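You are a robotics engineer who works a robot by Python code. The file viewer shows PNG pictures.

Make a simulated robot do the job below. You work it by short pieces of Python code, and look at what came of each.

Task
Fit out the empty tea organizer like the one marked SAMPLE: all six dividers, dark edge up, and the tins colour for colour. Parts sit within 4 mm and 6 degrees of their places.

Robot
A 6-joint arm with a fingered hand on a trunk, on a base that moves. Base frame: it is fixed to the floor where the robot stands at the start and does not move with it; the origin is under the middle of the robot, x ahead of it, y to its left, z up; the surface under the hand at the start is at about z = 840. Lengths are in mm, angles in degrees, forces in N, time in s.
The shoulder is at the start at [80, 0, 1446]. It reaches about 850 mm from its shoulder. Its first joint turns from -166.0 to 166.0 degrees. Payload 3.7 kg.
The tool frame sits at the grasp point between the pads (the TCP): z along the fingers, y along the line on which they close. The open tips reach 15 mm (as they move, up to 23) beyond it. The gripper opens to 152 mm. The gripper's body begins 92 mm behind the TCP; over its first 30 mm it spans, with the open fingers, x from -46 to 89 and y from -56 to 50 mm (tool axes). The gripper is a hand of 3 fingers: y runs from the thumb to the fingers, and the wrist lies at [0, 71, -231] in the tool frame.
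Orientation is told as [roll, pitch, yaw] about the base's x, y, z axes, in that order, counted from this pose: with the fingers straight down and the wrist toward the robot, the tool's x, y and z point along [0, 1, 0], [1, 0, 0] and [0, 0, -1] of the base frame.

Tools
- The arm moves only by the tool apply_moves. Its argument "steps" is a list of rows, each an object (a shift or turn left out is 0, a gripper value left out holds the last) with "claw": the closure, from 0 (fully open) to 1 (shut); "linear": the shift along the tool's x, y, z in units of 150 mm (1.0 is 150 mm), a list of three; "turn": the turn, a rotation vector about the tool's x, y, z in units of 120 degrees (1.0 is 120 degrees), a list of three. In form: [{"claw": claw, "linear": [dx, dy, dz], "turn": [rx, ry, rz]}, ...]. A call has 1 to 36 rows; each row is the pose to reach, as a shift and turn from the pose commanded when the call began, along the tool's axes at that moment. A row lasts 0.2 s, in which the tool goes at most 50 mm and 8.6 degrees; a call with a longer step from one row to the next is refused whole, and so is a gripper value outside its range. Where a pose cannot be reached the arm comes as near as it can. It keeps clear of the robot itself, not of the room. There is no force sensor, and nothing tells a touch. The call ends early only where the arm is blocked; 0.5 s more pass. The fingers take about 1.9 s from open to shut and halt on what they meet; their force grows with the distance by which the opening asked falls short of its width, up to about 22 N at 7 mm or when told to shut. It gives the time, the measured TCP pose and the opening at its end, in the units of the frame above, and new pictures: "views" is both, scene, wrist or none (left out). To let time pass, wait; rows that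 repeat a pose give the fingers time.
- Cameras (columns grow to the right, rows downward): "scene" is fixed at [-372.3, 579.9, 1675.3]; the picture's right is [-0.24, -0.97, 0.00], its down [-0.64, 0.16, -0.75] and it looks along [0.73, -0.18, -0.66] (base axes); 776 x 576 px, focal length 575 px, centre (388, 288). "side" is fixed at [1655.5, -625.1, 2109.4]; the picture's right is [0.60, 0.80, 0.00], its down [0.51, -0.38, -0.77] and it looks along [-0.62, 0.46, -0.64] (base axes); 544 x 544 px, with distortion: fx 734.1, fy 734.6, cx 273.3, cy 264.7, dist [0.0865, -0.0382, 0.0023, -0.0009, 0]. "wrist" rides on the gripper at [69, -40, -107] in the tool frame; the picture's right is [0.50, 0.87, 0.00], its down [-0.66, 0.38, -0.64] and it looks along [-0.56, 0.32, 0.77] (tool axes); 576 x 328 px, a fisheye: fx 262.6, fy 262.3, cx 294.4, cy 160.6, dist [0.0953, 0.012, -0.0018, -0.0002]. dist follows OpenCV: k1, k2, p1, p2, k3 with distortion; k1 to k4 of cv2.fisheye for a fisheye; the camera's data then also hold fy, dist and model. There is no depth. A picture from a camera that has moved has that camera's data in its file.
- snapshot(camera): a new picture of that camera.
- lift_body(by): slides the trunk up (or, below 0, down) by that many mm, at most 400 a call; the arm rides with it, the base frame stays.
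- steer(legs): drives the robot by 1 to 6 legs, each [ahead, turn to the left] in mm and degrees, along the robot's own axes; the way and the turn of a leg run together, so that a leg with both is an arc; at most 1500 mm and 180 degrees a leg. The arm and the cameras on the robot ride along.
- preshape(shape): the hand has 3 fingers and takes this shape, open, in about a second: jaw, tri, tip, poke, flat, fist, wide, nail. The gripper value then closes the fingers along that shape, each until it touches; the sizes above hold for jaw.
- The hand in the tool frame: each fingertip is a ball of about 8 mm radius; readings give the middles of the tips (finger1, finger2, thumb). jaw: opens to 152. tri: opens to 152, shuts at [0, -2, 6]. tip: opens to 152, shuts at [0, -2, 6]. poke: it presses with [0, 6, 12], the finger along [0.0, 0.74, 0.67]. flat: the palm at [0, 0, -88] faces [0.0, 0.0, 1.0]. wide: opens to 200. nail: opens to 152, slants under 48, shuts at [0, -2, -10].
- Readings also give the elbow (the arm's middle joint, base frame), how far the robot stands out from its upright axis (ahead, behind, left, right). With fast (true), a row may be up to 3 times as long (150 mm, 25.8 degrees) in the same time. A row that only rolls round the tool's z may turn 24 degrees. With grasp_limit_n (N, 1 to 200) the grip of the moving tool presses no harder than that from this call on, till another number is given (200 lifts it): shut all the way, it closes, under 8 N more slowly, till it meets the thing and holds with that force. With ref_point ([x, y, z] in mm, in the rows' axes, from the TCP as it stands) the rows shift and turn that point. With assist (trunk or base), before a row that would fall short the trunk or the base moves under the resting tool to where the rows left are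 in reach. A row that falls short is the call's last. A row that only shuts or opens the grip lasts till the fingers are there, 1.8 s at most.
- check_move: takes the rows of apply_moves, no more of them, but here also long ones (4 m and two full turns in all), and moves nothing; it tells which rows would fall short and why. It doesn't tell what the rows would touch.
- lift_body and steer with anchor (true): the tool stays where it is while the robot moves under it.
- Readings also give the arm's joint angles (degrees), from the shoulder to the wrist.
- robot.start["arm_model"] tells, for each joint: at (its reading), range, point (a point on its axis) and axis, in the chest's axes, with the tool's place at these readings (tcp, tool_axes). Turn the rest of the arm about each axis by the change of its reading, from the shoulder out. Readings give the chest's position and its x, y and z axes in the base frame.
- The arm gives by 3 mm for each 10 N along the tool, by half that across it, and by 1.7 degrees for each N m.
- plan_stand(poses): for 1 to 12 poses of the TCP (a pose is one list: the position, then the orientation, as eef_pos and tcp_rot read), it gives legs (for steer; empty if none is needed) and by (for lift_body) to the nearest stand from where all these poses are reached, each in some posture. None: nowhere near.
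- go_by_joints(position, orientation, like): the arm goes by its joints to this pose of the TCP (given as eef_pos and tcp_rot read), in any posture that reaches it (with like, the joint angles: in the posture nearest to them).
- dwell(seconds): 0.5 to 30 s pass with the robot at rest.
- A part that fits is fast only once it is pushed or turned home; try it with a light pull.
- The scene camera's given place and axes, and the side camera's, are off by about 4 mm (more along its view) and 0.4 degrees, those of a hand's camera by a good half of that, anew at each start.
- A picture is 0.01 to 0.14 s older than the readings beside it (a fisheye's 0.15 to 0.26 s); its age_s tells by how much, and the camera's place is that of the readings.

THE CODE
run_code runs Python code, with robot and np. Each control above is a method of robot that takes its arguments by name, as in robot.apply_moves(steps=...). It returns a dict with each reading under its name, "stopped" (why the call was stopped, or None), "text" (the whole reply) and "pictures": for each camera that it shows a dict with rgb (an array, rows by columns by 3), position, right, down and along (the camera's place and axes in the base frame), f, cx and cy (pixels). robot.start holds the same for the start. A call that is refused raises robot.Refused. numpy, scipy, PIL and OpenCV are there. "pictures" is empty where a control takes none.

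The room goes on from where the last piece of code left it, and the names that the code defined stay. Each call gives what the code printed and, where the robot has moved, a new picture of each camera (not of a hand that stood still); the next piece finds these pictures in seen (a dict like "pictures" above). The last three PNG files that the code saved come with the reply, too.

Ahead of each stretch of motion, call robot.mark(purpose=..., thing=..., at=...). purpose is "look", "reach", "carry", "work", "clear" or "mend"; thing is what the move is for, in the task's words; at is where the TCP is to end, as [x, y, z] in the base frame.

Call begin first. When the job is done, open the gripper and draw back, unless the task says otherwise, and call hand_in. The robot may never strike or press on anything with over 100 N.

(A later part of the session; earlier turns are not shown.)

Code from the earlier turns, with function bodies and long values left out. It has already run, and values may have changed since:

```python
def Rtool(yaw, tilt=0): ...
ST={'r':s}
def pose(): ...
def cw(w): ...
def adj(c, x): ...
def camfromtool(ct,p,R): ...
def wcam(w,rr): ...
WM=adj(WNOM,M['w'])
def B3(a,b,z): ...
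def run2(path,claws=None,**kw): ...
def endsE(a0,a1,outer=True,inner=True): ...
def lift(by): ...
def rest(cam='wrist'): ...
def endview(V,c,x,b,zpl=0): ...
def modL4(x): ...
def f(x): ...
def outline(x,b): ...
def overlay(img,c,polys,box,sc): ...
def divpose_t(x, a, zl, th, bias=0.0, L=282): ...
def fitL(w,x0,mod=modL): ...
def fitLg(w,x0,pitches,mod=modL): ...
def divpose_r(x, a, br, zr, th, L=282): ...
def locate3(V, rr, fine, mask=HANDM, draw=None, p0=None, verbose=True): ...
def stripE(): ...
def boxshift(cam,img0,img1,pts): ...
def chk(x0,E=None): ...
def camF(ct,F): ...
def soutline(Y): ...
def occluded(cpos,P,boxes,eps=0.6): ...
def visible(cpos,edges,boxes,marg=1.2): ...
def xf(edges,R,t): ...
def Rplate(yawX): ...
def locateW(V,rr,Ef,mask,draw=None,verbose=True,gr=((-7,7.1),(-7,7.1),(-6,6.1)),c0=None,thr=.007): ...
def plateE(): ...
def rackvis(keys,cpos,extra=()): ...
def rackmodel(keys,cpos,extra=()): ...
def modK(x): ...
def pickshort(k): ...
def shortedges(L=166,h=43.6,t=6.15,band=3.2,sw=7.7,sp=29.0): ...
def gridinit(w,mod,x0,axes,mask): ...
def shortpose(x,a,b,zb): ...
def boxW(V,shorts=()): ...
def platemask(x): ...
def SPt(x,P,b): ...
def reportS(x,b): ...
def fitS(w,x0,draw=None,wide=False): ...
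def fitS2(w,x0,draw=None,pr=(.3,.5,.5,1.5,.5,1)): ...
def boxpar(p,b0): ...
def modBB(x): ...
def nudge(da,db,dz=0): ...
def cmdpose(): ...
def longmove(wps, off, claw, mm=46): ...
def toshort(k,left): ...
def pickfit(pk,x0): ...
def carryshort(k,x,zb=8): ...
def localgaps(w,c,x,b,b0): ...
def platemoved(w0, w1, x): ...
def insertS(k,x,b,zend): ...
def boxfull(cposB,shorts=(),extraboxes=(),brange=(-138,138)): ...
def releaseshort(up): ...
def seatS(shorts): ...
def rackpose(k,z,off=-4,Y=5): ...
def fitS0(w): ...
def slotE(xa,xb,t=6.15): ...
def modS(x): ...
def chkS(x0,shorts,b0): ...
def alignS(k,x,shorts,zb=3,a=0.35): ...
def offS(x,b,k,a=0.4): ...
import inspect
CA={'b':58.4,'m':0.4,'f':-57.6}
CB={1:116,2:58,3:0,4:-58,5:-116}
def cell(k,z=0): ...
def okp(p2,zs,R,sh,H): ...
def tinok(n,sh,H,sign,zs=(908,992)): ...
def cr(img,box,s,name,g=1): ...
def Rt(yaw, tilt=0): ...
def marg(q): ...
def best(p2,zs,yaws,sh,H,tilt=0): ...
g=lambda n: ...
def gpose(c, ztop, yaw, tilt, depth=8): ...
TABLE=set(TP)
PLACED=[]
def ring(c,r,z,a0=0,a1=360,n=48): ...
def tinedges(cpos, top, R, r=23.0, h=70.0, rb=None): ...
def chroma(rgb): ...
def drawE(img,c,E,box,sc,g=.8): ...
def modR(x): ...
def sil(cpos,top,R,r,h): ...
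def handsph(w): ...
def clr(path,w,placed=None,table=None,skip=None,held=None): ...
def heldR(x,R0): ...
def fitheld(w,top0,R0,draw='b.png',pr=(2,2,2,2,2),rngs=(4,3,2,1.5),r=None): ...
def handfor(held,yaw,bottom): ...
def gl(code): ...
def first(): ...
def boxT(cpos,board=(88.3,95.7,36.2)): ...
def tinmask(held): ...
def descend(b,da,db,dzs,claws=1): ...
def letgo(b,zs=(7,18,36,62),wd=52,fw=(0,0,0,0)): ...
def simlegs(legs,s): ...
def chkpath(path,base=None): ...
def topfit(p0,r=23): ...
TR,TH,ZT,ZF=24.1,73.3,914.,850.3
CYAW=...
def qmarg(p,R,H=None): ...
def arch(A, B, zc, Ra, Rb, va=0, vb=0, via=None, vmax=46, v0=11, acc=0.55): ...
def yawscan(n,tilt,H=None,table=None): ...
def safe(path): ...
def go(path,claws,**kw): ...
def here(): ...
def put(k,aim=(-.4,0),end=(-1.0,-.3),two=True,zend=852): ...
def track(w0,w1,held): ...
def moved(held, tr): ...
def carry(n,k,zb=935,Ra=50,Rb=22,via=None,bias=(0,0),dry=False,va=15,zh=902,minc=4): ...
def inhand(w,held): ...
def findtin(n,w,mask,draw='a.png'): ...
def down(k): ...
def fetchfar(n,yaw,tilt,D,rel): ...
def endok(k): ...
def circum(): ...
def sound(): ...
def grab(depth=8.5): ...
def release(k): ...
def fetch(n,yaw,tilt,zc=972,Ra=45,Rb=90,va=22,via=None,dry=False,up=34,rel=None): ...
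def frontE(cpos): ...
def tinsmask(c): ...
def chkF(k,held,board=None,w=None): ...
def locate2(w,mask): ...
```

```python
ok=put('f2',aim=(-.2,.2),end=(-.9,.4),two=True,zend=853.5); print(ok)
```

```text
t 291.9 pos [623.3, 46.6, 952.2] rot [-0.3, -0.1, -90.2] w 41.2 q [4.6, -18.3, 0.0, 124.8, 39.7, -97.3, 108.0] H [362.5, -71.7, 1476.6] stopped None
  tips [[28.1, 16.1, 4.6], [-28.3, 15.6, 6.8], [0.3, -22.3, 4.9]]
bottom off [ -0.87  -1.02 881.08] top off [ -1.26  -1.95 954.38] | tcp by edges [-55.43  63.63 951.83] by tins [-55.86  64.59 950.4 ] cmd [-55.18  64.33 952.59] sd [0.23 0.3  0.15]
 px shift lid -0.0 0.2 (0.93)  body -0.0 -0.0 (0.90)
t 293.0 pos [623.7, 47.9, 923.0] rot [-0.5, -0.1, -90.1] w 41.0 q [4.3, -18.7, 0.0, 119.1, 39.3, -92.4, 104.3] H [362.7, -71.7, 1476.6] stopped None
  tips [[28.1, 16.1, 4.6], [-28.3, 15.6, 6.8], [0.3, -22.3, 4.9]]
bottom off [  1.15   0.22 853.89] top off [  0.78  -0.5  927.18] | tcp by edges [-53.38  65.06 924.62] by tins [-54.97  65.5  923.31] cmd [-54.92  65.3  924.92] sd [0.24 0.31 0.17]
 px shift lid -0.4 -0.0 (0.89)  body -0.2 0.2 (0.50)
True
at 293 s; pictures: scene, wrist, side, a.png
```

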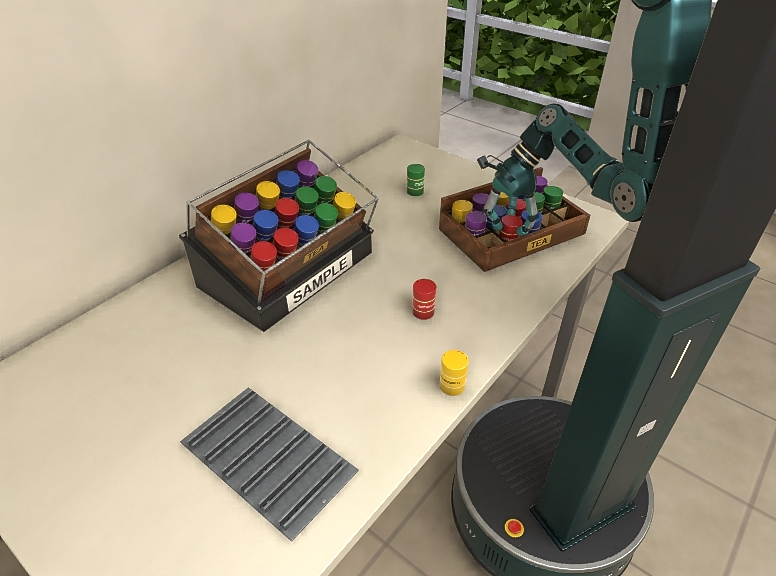

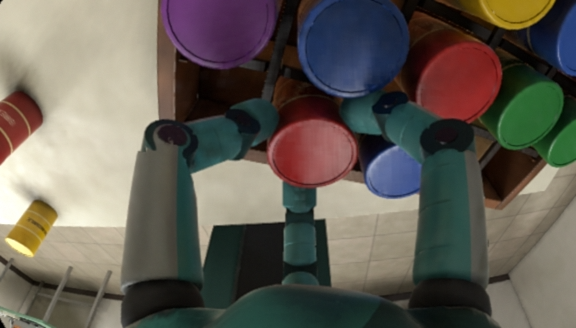

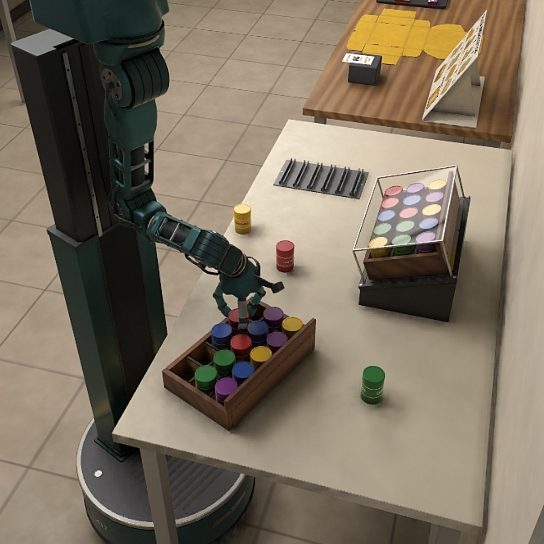

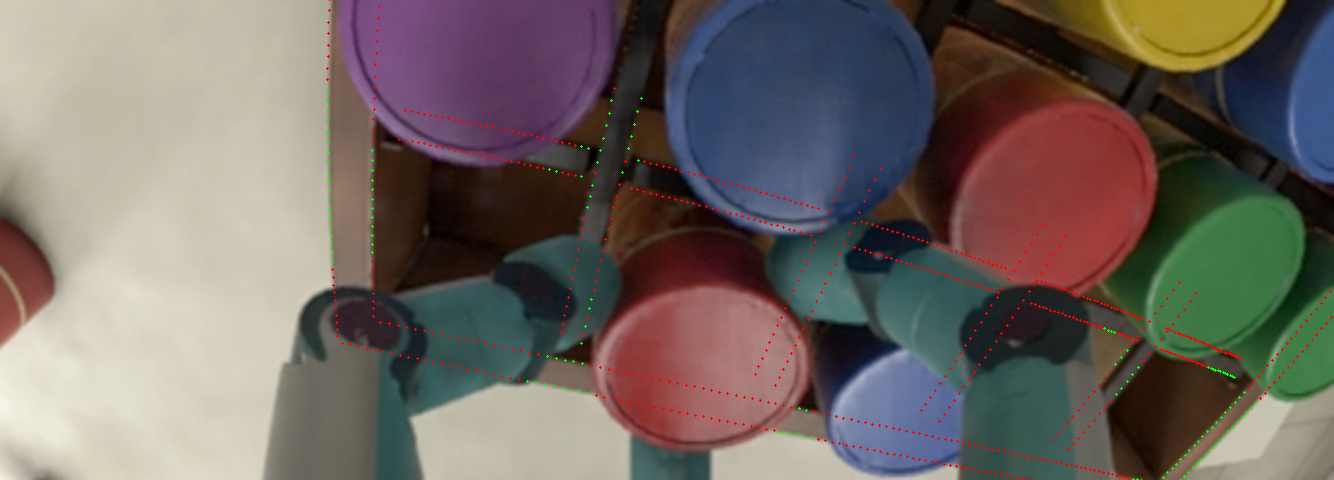

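```python
exec(inspect.getsource(grab).replace('[0,1.2,6]','[0,-.8,6]'))
ok=fetch('R1',-58,0,rel='f2',zc=962,Ra=35,va=22,Rb=80,via=(575,175))
```

```text
{'m2': (13.4, 0, 0), 'f2': (13.4, 0, 0), 'R1': (19.0, 25, 18)}
rows 10 joint margin 5 at 0 every row is in reach
t 294.5 pos [623.7, 47.9, 923.0] rot [-0.6, -0.1, -90.2] w 57.3 q [4.3, -18.7, 0.0, 119.1, 39.3, -92.3, 104.3] H [362.6, -71.7, 1476.6] stopped None
  tips [[32.0, 17.9, 6.2], [-32.0, 19.4, 5.4], [0.4, -36.3, 6.3]]
t 296.8 pos [467.4, 298.7, 943.3] rot [0.0, -0.1, -57.7] w 60.8 q [-63.6, 0.4, 0.0, 105.9, 27.7, -77.3, 135.9] H [362.6, -71.6, 1476.6] stopped None
  tips [[32.7, 18.9, 6.6], [-33.7, 19.5, 6.8], [0.7, -38.8, 5.7]]
 n 74 mad 0.18 per edge [-0.1, -0.1, -0.2, 0.3, 0.0, -0.1]
tin [466.68 297.98 912.12  23.49] vs map [-3.05  4.63 -0.88] from tcp [ -1.19  -0.73 -31.28]
at 297 s; pictures: scene, wrist, side, a.png
```

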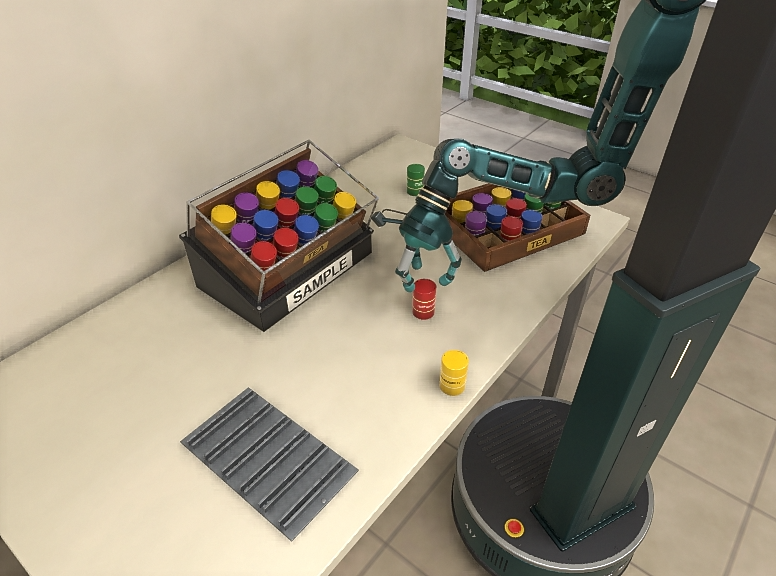

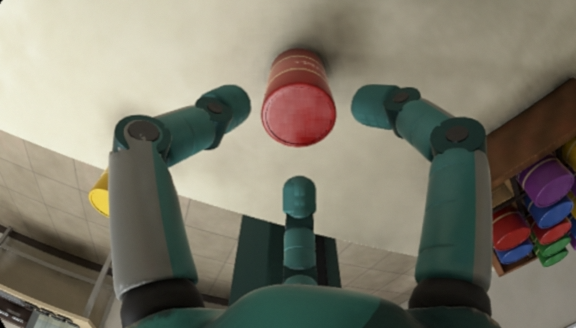

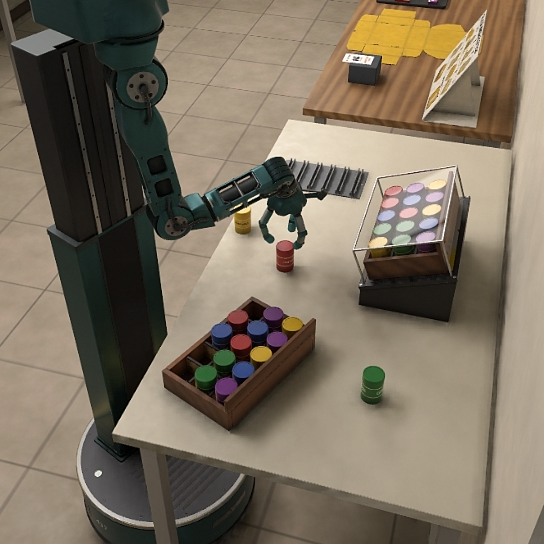

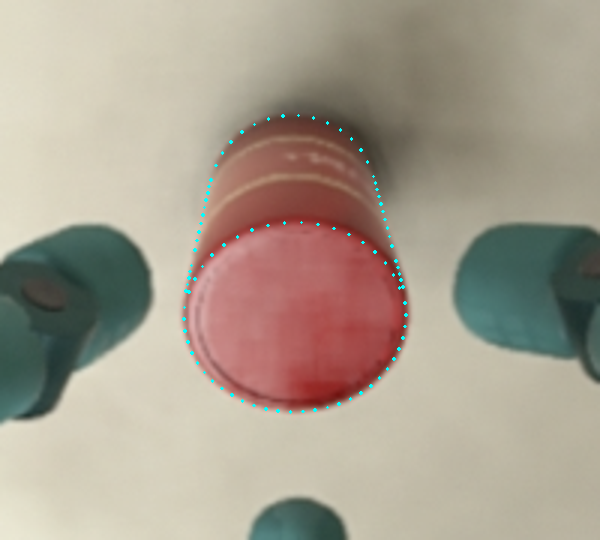

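```python
grab(8)
if sound() and endok('f1'): ok=carry('R1','f1',zb=925,Ra=60,Rb=40,via=(548,198))
```

```text
rows 4 joint margin 30 at 0 every row is in reach
t 299.5 pos [467.6, 297.1, 909.7] rot [0.0, 0.0, -57.8] w 44.2 q [-63.7, -0.5, 0.0, 99.6, 28.7, -70.8, 132.5] H [362.7, -71.5, 1476.5] stopped None
  tips [[26.8, 15.9, 6.1], [-25.9, 15.2, 6.5], [-0.4, -27.4, 4.8]]
 n 61 mad 0.14 per edge [-0.1, -0.2, -0.2, 0.3, 0.2, -0.0]
held top [ 0.1   2.98 -2.09] turn [1.23 0.23] sd [0.3  0.22 0.26 0.27 0.17] lean in hand 1.2 axis at tips [0.16 2.81 6.  ]
circle [0.63 2.15] 29.565286405998446 axis off 0.8132092929866386
rows 3 joint margin 4 at 2 every row is in reach
{'box': (4.3, 25, 78), 'm1': (9.9, 23, 70), 'f2': (10.2, 25, 130)}
rows 10 joint margin 7 at 9 every row is in reach
t 302.0 pos [606.8, 97.9, 971.2] rot [-0.6, -1.2, -89.9] w 43.6 q [-12.8, -17.1, 0.0, 128.7, 34.5, -92.1, 124.0] H [362.7, -71.6, 1476.6] stopped None
  tips [[26.8, 15.9, 6.1], [-25.9, 15.2, 6.5], [-0.4, -27.4, 4.8]]
 px shift lid -0.2 -0.6 (0.82)  body 0.2 -0.4 (0.87)
shift in hand: top [ 0.29 -0.3  -0.01] bottom [ 0.27  0.07 -0.  ]
bottom off [ -1.61  -1.19 901.37] top off [ -0.89  -0.87 974.67] | tcp by edges [-58.23 117.78 972.52] by tins [-58.14 117.33 972.12] cmd [-56.99 118.85 973.27] sd [0.31 0.39 0.32]
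vision-cmd [ 0.07 -6.35  0.74]
at 302 s; pictures: scene, wrist, side, b.png, a.png
```

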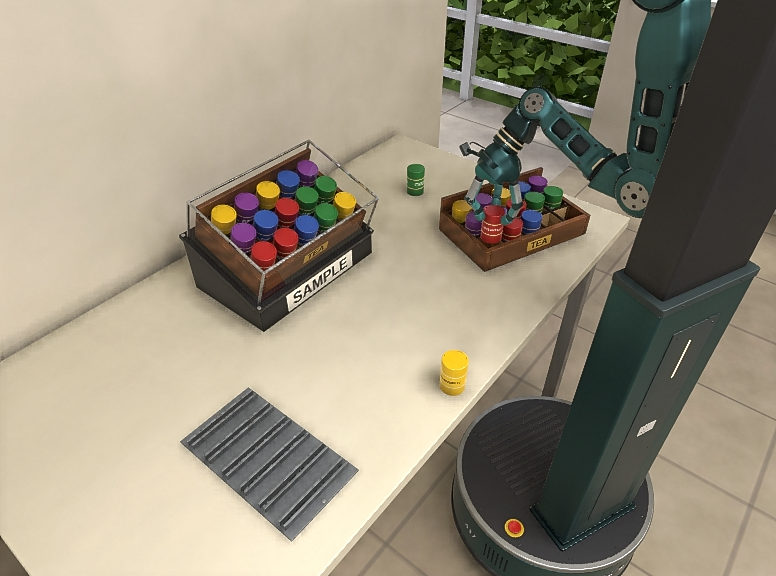

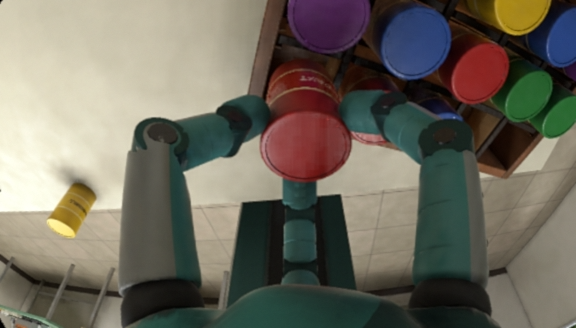

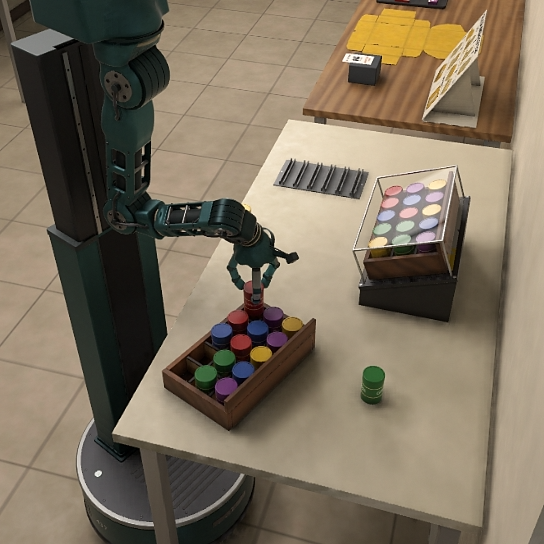

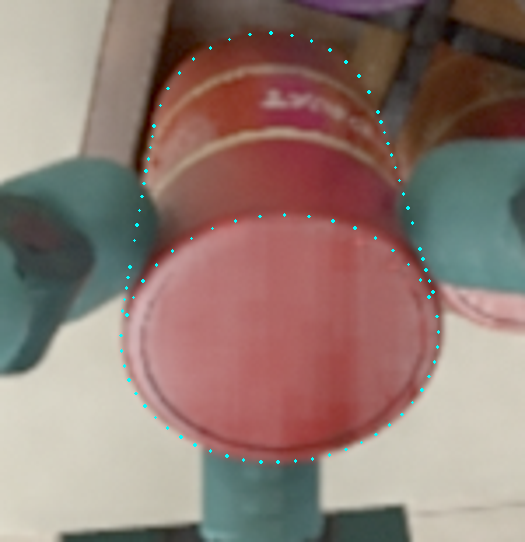

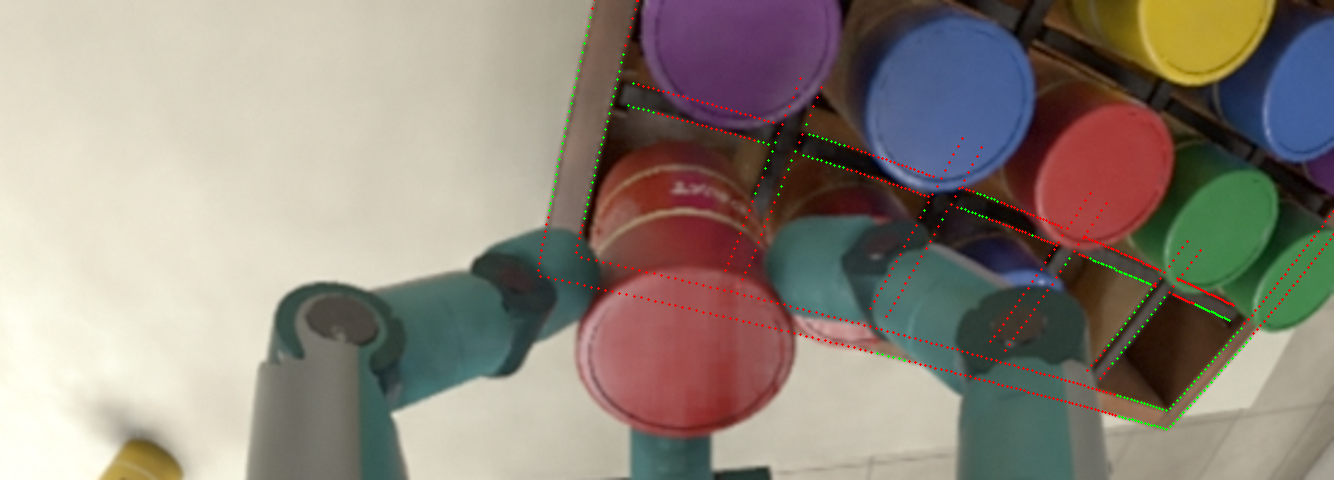

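```python
ok=put('f1',aim=(0,-.1),end=(-.5,0),two=True,zend=853); print(ok)
```

```text
t 303.3 pos [607.9, 99.9, 951.8] rot [-0.6, -1.2, -89.9] w 43.7 q [-13.2, -17.4, 0.0, 124.7, 34.3, -88.3, 121.8] H [362.7, -71.6, 1476.6] stopped None
  tips [[26.8, 15.9, 6.1], [-25.0, 15.1, 6.5], [-0.4, -27.4, 4.8]]
bottom off [  0.52   0.31 881.21] top off [  1.27   0.8  954.5 ] | tcp by edges [-56.08 119.45 952.35] by tins [-56.31 119.35 952.21] cmd [-54.77 119.25 954.28] sd [0.29 0.37 0.32]
 px shift lid -0.0 -0.0 (0.97)  body 0.2 -0.0 (0.89)
t 304.4 pos [606.6, 99.7, 924.4] rot [-0.6, -1.2, -89.9] w 43.6 q [-13.3, -18.1, 0.0, 119.1, 34.5, -83.0, 118.3] H [362.7, -71.6, 1476.6] stopped None
  tips [[26.8, 15.9, 6.1], [-25.0, 15.1, 6.5], [-0.4, -27.4, 4.8]]
bottom off [  0.15   0.86 853.2 ] top off [  0.89   1.31 926.5 ] | tcp by edges [-56.45 119.96 924.34] by tins [-56.65 119.7  924.65] cmd [-55.74 119.51 925.95] sd [0.27 0.32 0.36]
 px shift lid -0.2 -0.0 (0.86)  body -1.4 0.6 (0.39)
True
at 304 s; pictures: scene, wrist, side, a.png
```

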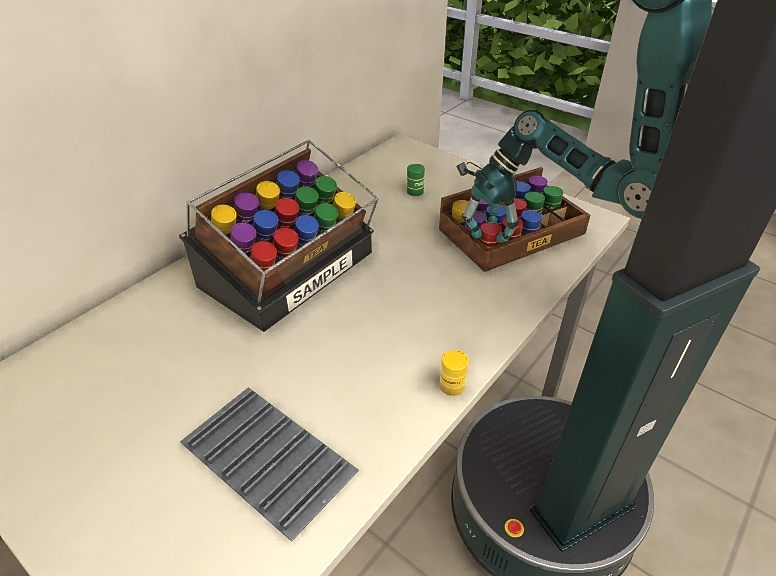

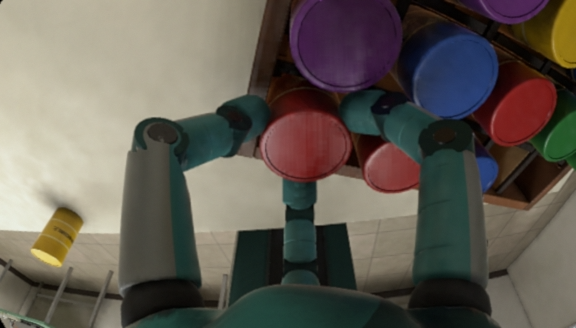

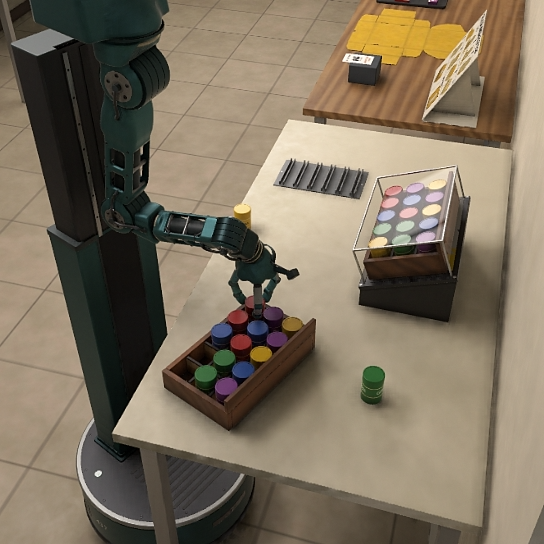

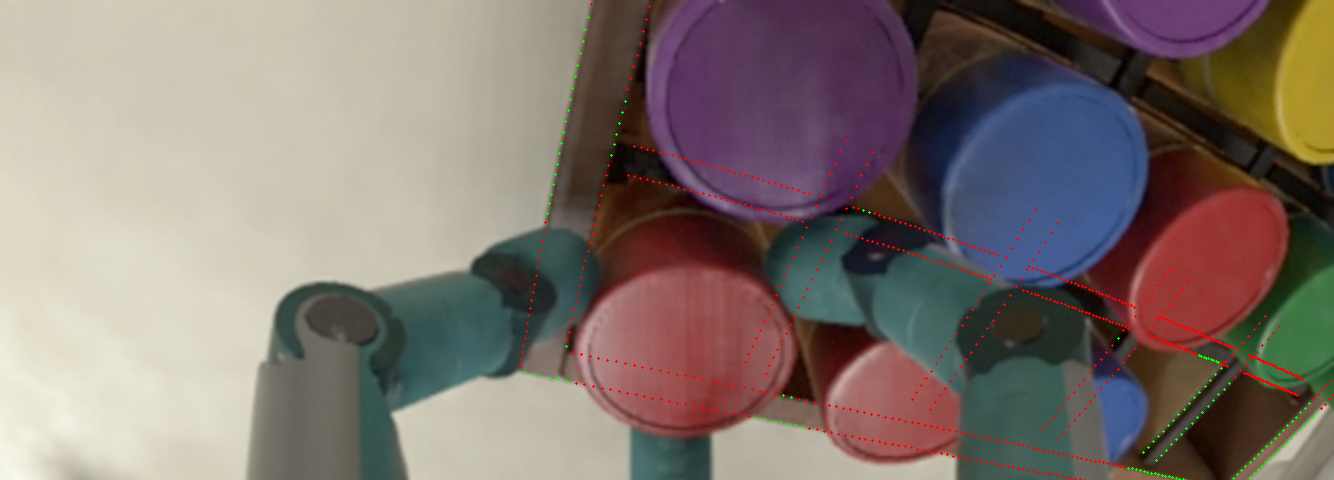

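```python
ok=fetch('G1',-124,0,rel='f1',zc=972,Ra=50,va=22,Rb=100)
```

```text
{'m1': (16.2, 0, 0), 'f1': (15.2, 0, 18), 'G1': (19.0, 28, 0)}
rows 11 joint margin 6 at 0 every row is in reach
t 305.7 pos [606.6, 99.7, 924.9] rot [-0.5, -1.2, -89.9] w 53.3 q [-13.3, -18.2, 0.0, 119.2, 34.6, -83.1, 118.3] H [362.6, -71.7, 1476.6] stopped None
  tips [[30.4, 17.8, 5.4], [-29.4, 17.7, 6.1], [0.1, -34.1, 6.1]]
t 308.3 pos [932.9, 183.6, 944.4] rot [0.0, -0.2, -124.1] w 58.9 q [-7.6, 35.6, 0.0, 52.6, 25.8, -56.5, 137.2] H [362.5, -71.7, 1476.6] stopped None
  tips [[33.0, 19.4, 6.1], [-33.1, 18.6, 6.1], [0.1, -37.8, 6.8]]
 n 74 mad 0.22 per edge [-0.1, -0.3, -0.5, 0.4, 0.7, -0.1]
tin [936.76 178.5  911.5   23.28] vs map [ 2.62  0.81 -1.5 ] from tcp [  3.43  -4.24 -32.3 ]
at 308 s; pictures: scene, wrist, side, a.png
```

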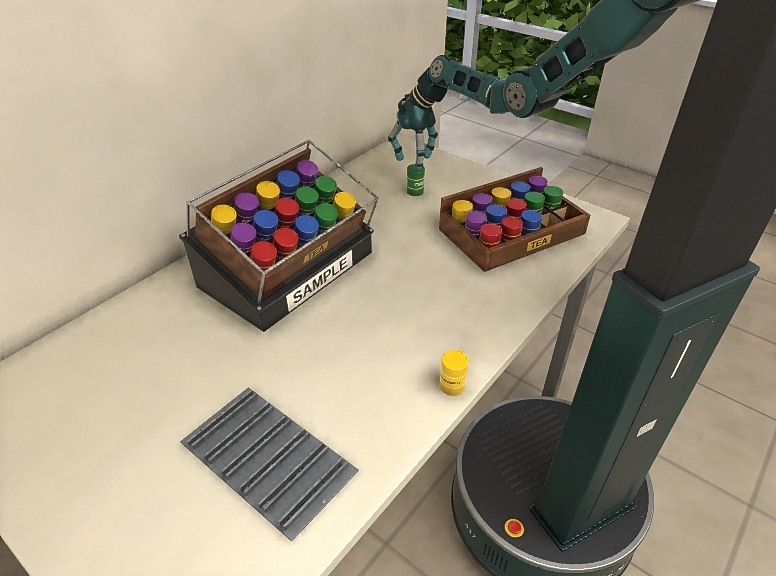

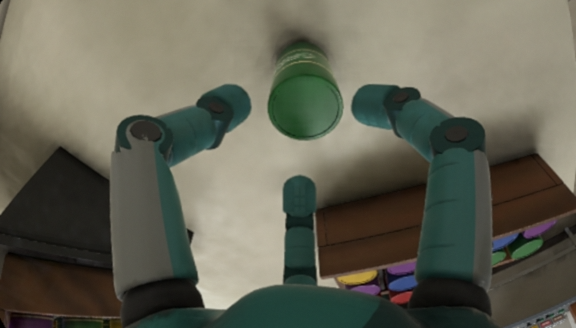

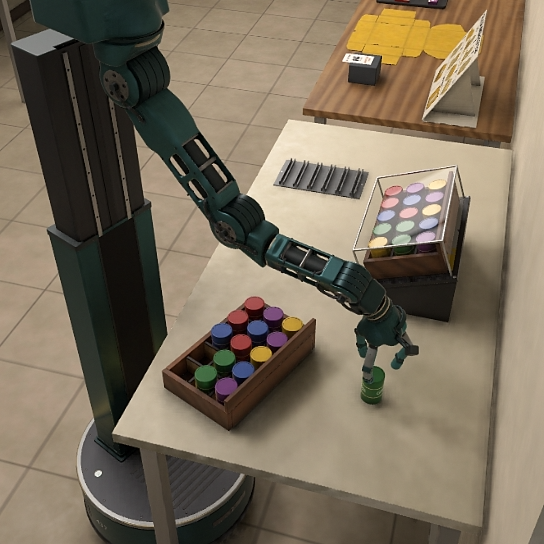

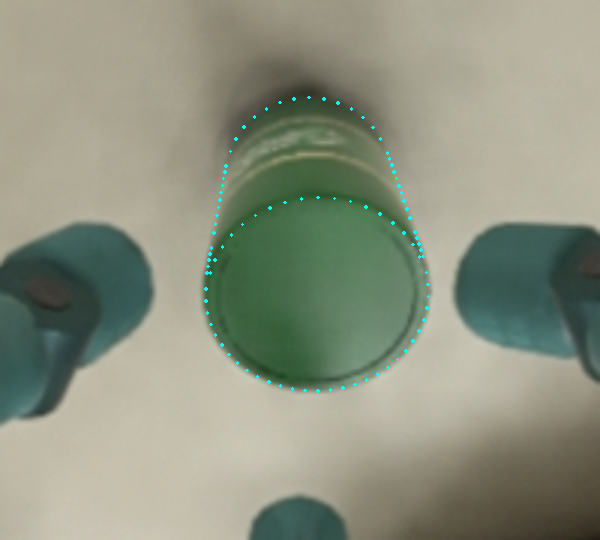

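```python
def grab(depth=8.5,y=0):
    n,t,b,tilt=ST['pick']; R=b[1]; G=(t-[0,0,depth]-R@[0,y,6],R); h=b[0][2]-G[0][2]
    path=[(G[0]+[0,0,z],R) for z in (min(h-5,24),12,4,0)]
    if not safe(path): return
    ST['est']=b; run2(path+[G],[cw(61)]*4+[1],grasp_limit_n=12)
    w=rest(); p,R=pose(); ST['held']=fitheld(w,R.T@[0,0,depth]+[*circum()[0],6],R.T); TABLE.discard(n)
CYAW['f4']=-122
grab(7,.3)
if sound() and endok('f4'): ok=carry('G1','f4',zb=946,Ra=80,Rb=28)
```

```text
rows 4 joint margin 20 at 3 every row is in reach
t 310.5 pos [936.5, 177.9, 911.2] rot [0.2, -0.1, -124.1] w 41.7 q [-7.0, 38.4, 0.0, 39.5, 29.9, -47.6, 130.3] H [362.8, -71.7, 1476.5] stopped None
  tips [[25.3, 15.2, 6.1], [-26.9, 15.7, 6.4], [-0.9, -28.8, 7.3]]
 n 61 mad 0.31 per edge [0.0, -0.3, -0.5, 0.2, 0.2, -0.0]
held top [-1.4   1.67 -1.17] turn [ 0.26 -0.52] sd [0.34 0.23 0.29 0.15 0.33] lean in hand 0.6 axis at tips [-1.39  1.59  6.  ]
circle [-0.94  1.02] 29.82321809396404 axis off 0.7210313173604728
rows 3 joint margin 7 at 2 every row is in reach
{'board': (11.9, 17, 114), 'box': (4.3, 35, 110), 'm4': (8.6, 31, 62), 'f3': (9.1, 31, 82)}
rows 13 joint margin 7 at 10 every row is in reach
t 313.5 pos [652.5, -71.5, 972.3] rot [-0.2, -0.5, -122.3] w 41.3 q [37.5, -16.5, 0.0, 128.2, 40.0, -101.6, 110.6] H [363.0, -71.7, 1476.6] stopped None
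  tips [[25.6, 16.2, 6.1], [-25.9, 14.8, 5.3], [0.4, -28.1, 6.4]]
 px shift lid 0.8 1.0 (0.85)  body 0.8 0.6 (0.90)
shift in hand: top [-0.37  0.71  0.01] bottom [0.   0.57 0.  ]
bottom off [ -1.64   1.09 903.66] top off [ -1.75   0.24 976.95] | tcp by edges [-56.42 -57.42 975.76] by tins [-56.66 -57.16 976.26] cmd [-55.64 -56.92 974.09] sd [0.29 0.37 0.19]
vision-cmd [ 0.38 -5.69  3.17]
at 314 s; pictures: scene, wrist, side, b.png, a.png
```

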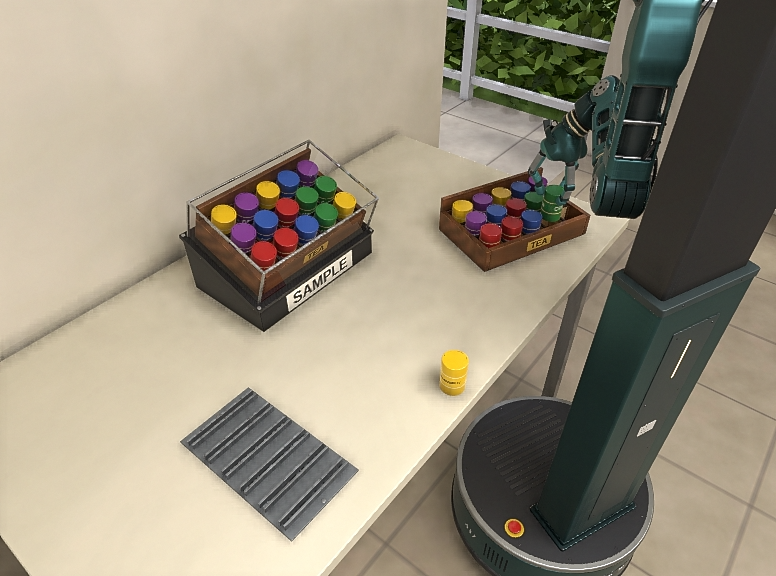

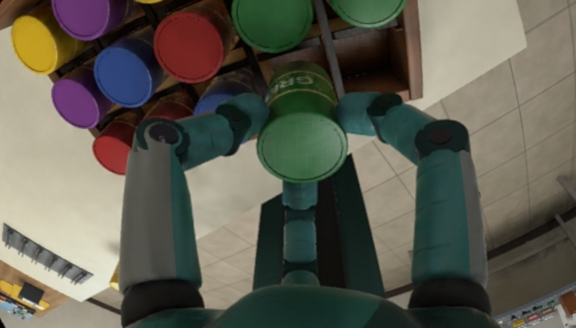

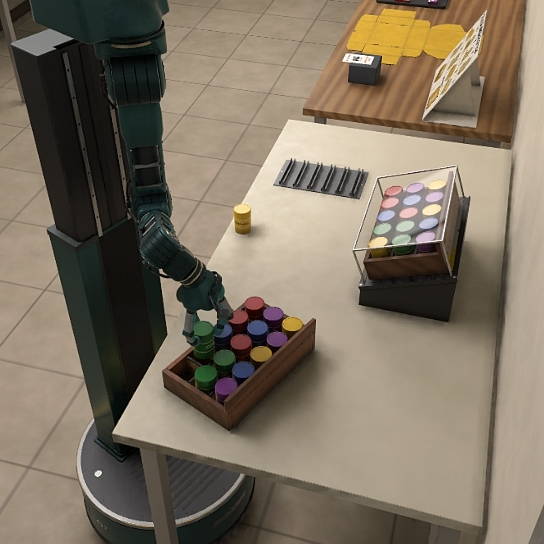

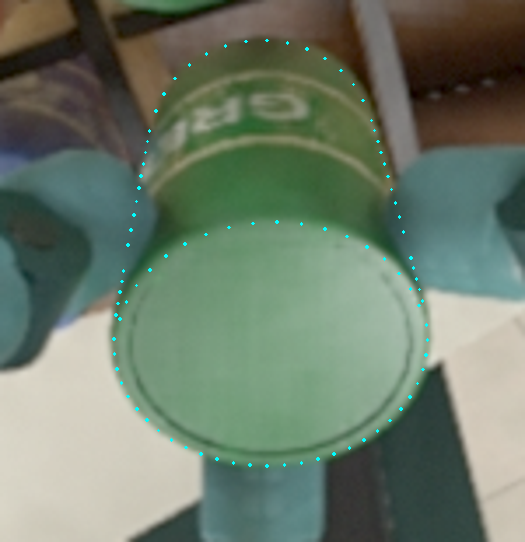

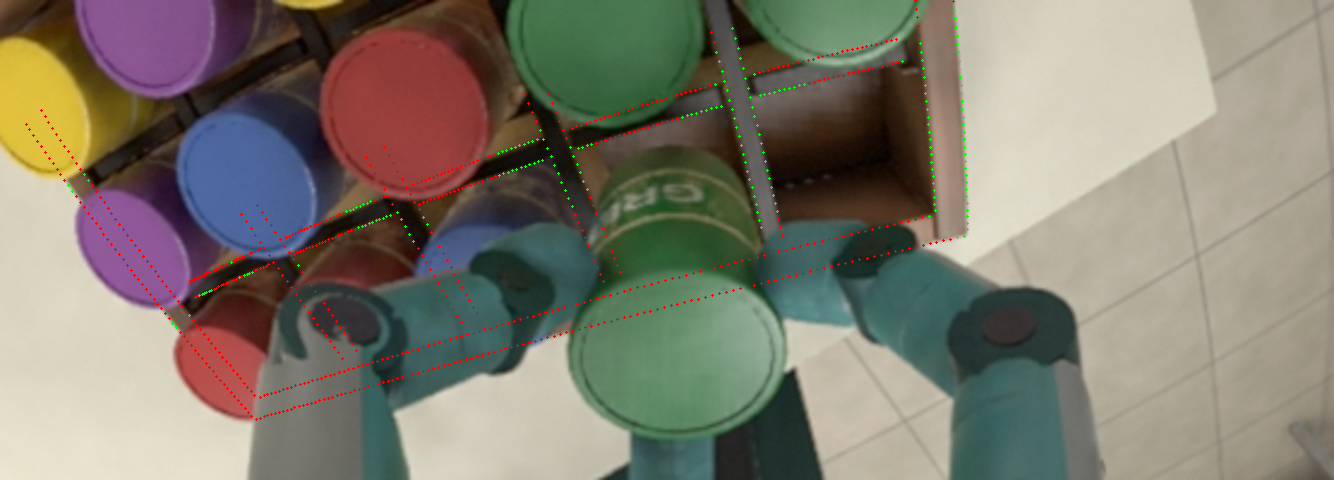

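```python
ok=put('f4',aim=(-.1,.1),end=(-.3,.1),two=True,zend=853); print(ok)
fetch('Y1',-34,0,rel='f4',zc=965,Ra=35,va=22,Rb=100,via=(565,185),dry=True)
```

```text
t 314.8 pos [654.7, -71.6, 950.5] rot [-0.2, -0.5, -122.3] w 41.3 q [37.1, -16.8, 0.0, 123.9, 39.4, -97.8, 107.7] H [362.7, -71.7, 1476.6] stopped None
  tips [[25.6, 16.2, 6.1], [-25.9, 14.8, 5.3], [0.4, -28.1, 6.4]]
bottom off [  0.05   0.36 878.14] top off [  0.07  -0.3  951.44] | tcp by edges [-54.6  -57.97 950.24] by tins [-55.31 -57.98 950.46] cmd [-53.97 -58.4  952.42] sd [0.25 0.33 0.19]
 px shift lid -0.0 -0.0 (0.84)  body 0.2 -0.0 (0.80)
t 315.9 pos [656.8, -73.3, 926.2] rot [-0.2, -0.5, -122.3] w 41.3 q [37.3, -17.1, 0.0, 118.6, 39.1, -93.6, 104.0] H [362.7, -71.7, 1476.6] stopped None
  tips [[25.0, 14.2, 6.4], [-25.9, 14.8, 5.3], [0.4, -28.1, 6.4]]
bottom off [  0.3   -0.89 853.48] top off [  0.05  -1.4  926.78] | tcp by edges [-54.62 -59.08 925.59] by tins [-54.76 -59.24 925.98] cmd [-54.49 -59.65 927.53] sd [0.24 0.3  0.17]
 px shift lid -0.0 -0.0 (0.76)  body -0.2 -0.0 (0.36)
True
{'m4': (17.4, 0, 36), 'f4': (16.4, 0, 18), 'Y1': (19.0, 46, 0)}
rows 17 joint margin 7 at 3 every row is in reach
at 316 s; pictures: scene, wrist, side, a.png
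```

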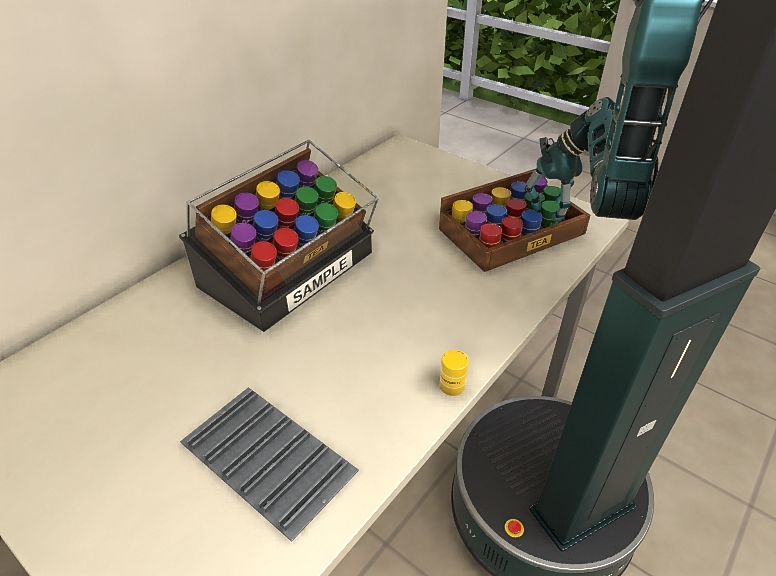

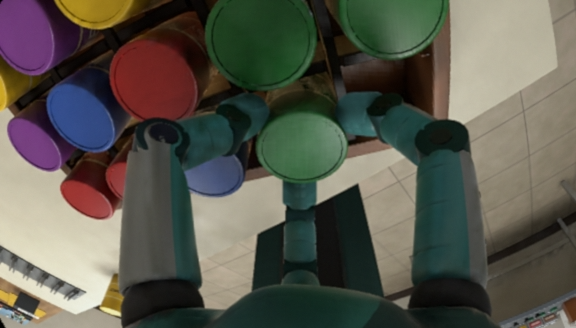

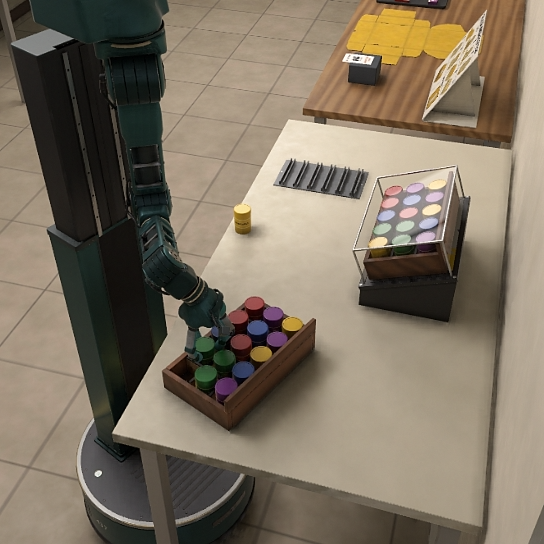

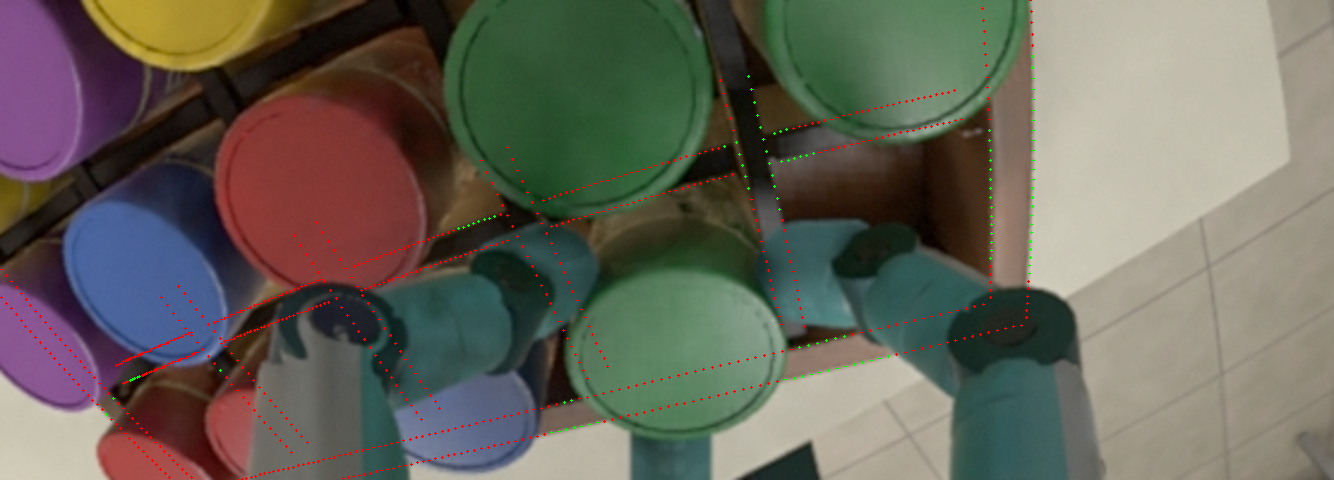

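```python
print([round(qmarg(cell('f5',z),Rtool(y))) for y in (-124,-128,-132) for z in (1007,922)])
ok=fetch('Y1',-34,0,rel='f4',zc=965,Ra=35,va=22,Rb=100,via=(565,185))
```

```text
[0, 15, 3, 17, 5, 20]
{'m4': (17.4, 0, 36), 'f4': (16.4, 0, 18), 'Y1': (19.0, 46, 0)}
rows 17 joint margin 7 at 3 every row is in reach
t 317.0 pos [656.7, -73.3, 926.2] rot [-0.1, -0.5, -122.3] w 49.4 q [37.3, -17.1, 0.0, 118.6, 39.1, -93.5, 104.0] H [362.6, -71.7, 1476.6] stopped None
  tips [[29.1, 17.0, 5.6], [-31.3, 18.2, 7.4], [0.3, -33.7, 7.3]]
t 320.8 pos [266.7, 302.9, 944.3] rot [-0.2, 0.0, -34.0] w 60.1 q [-96.3, 6.6, 0.0, 98.5, 23.4, -72.4, 143.4] H [362.6, -71.5, 1476.6] stopped None
  tips [[34.3, 19.1, 5.5], [-34.8, 18.4, 5.3], [-0.3, -38.9, 6.0]]
 n 74 mad 0.21 per edge [-0.1, -0.1, -0.6, 0.3, -0.1, -0.0]
tin [263.23 301.38 912.44  23.52] vs map [-3.69  3.13 -0.56] from tcp [ -2.96  -0.92 -31.63]
at 321 s; pictures: scene, wrist, side, a.png
```

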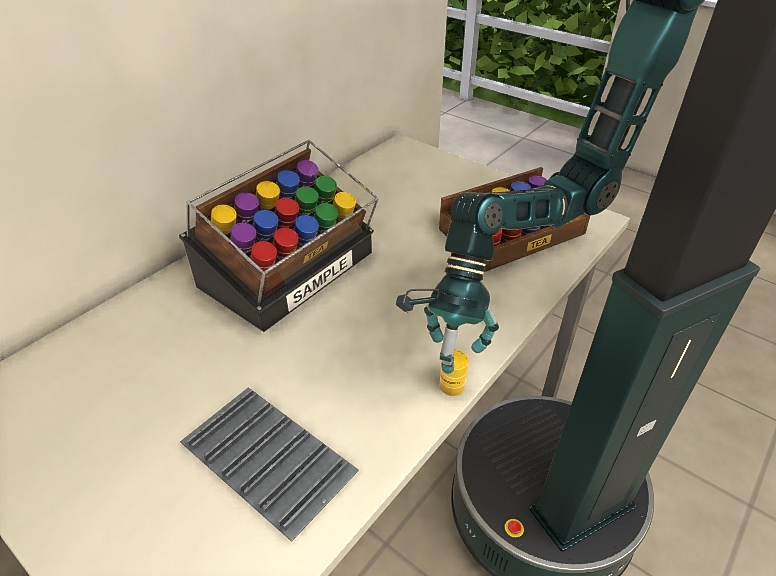

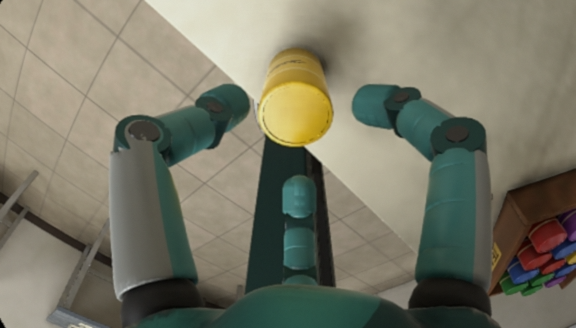

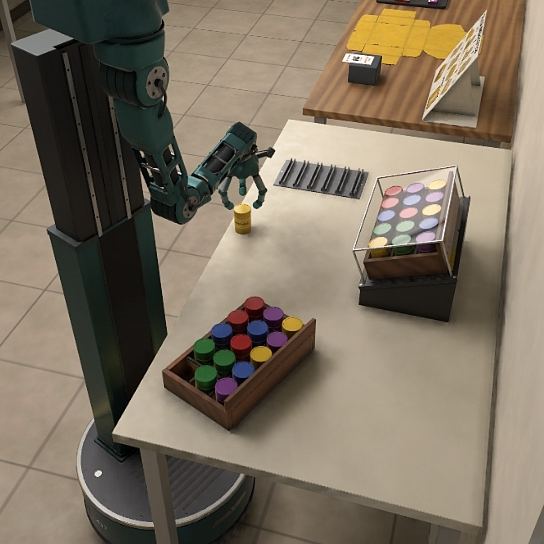

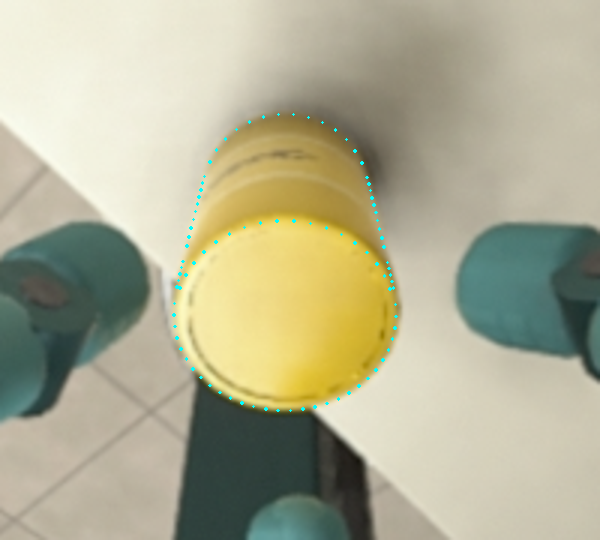

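```python
CYAW['f5']=-127
grab(8.5,-1.0)
if sound() and endok('f5'): ok=carry('Y1','f5',zb=936,Ra=130,Rb=22,via=(578,168))
```

```text
rows 4 joint margin 28 at 0 every row is in reach
t 323.2 pos [263.6, 300.8, 909.7] rot [0.0, 0.1, -34.0] w 41.2 q [-96.7, 5.9, 0.0, 91.7, 24.5, -65.4, 140.6] H [362.6, -71.4, 1476.5] stopped None
  tips [[26.9, 16.1, 6.7], [-24.9, 14.5, 5.8], [0.1, -27.7, 6.3]]
 n 63 mad 0.17 per edge [-0.1, -0.3, -0.3, 0.5, 0.2, -0.0]
held top [ 0.38  2.26 -2.66] turn [ 0.81 -0.18] sd [0.32 0.21 0.28 0.3  0.13] lean in hand 0.8 axis at tips [0.5  2.23 6.  ]
circle [1.42 1.59] 29.31916288819549 axis off 1.1262473926987084
rows 3 joint margin 8 at 0 would fall short: row 1, 2, 3 (row 1: the arm would meet the robot's body; short by 297.0 mm and 47.0 degrees; another posture of the arm reaches the last pose; with assist the robot looks for a place
at 323 s; pictures: scene, wrist, side, b.png
```

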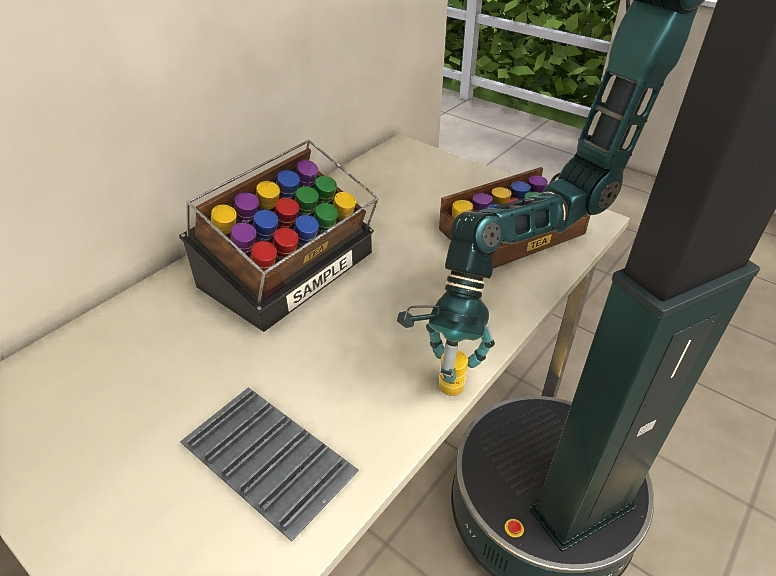

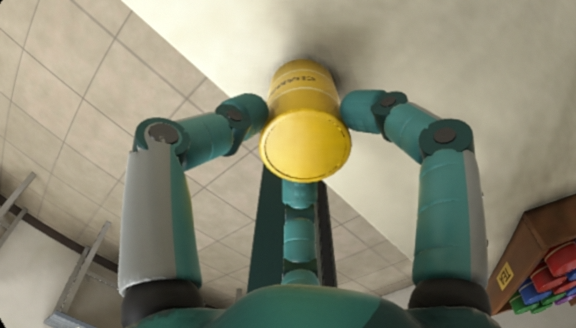

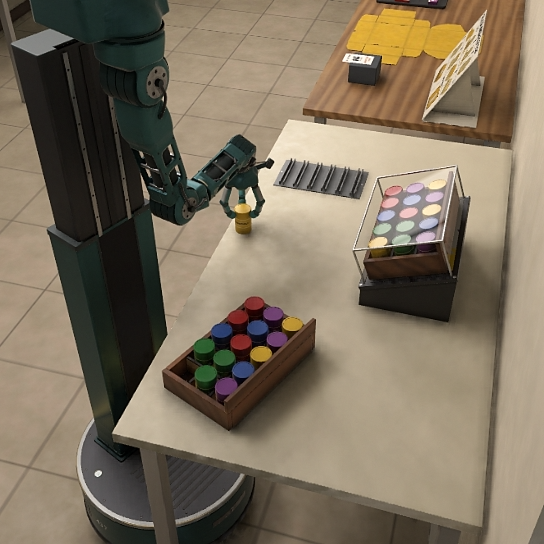

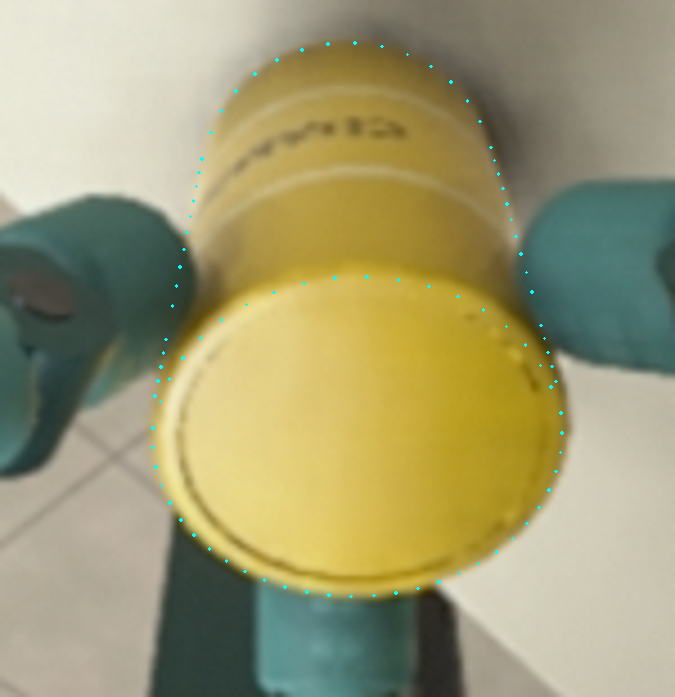

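```python
ps=[(np.array([520,220,1000.]),Rtool(-75)),(np.array([640,80,1005.]),Rtool(-100))]+[handfor(ST['held'],CYAW['f5'],B3(CA['f']-2,CB[5],z)) for z in (930,902,875,849)]
if safe(ps): ok=carry('Y1','f5',zb=936,Ra=130,Rb=22,via=(578,168))
```

```text
rows 6 joint margin 3 at 2 every row is in reach
{'box': (4.3, 53, 62), 'm1': (12.5, 34, 90), 'm2': (12.4, 34, 62), 'm3': (12.4, 38, 62), 'm4': (12.4, 42, 70), 'm5': (9.2, 49, 82), 'f3': (12.3, 38, 126), 'f2': (12.3, 36, 126), 'f1': (12.2, 30, 122), 'f4': (6.8, 48, 106)}
rows 19 joint margin 3 at 16 every row is in reach
t 327.5 pos [666.4, -124.1, 971.4] rot [-0.9, -0.3, -126.7] w 41.8 q [48.3, -10.4, 0.0, 123.2, 41.8, -106.7, 107.2] H [362.7, -71.4, 1476.6] stopped None
  tips [[26.9, 16.1, 6.7], [-25.2, 14.9, 6.0], [-0.5, -27.4, 6.2]]
 px shift lid -0.2 -0.4 (0.52)  body 0.6 -0.4 (0.78)
shift in hand: top [ 0.17 -0.23 -0.  ] bottom [ 0.47  0.31 -0.01]
bottom off [ -2.67   3.5  901.43] top off [ -1.77   3.43 974.72] | tcp by edges [ -58.17 -110.83  972.06] by tins [ -58.32 -111.61  972.09] cmd [ -55.48 -114.29  973.13] sd [0.32 0.4  0.32]
vision-cmd [-2.49 -2.35  0.43]
at 327 s; pictures: scene, wrist, side, b.png, a.png
```

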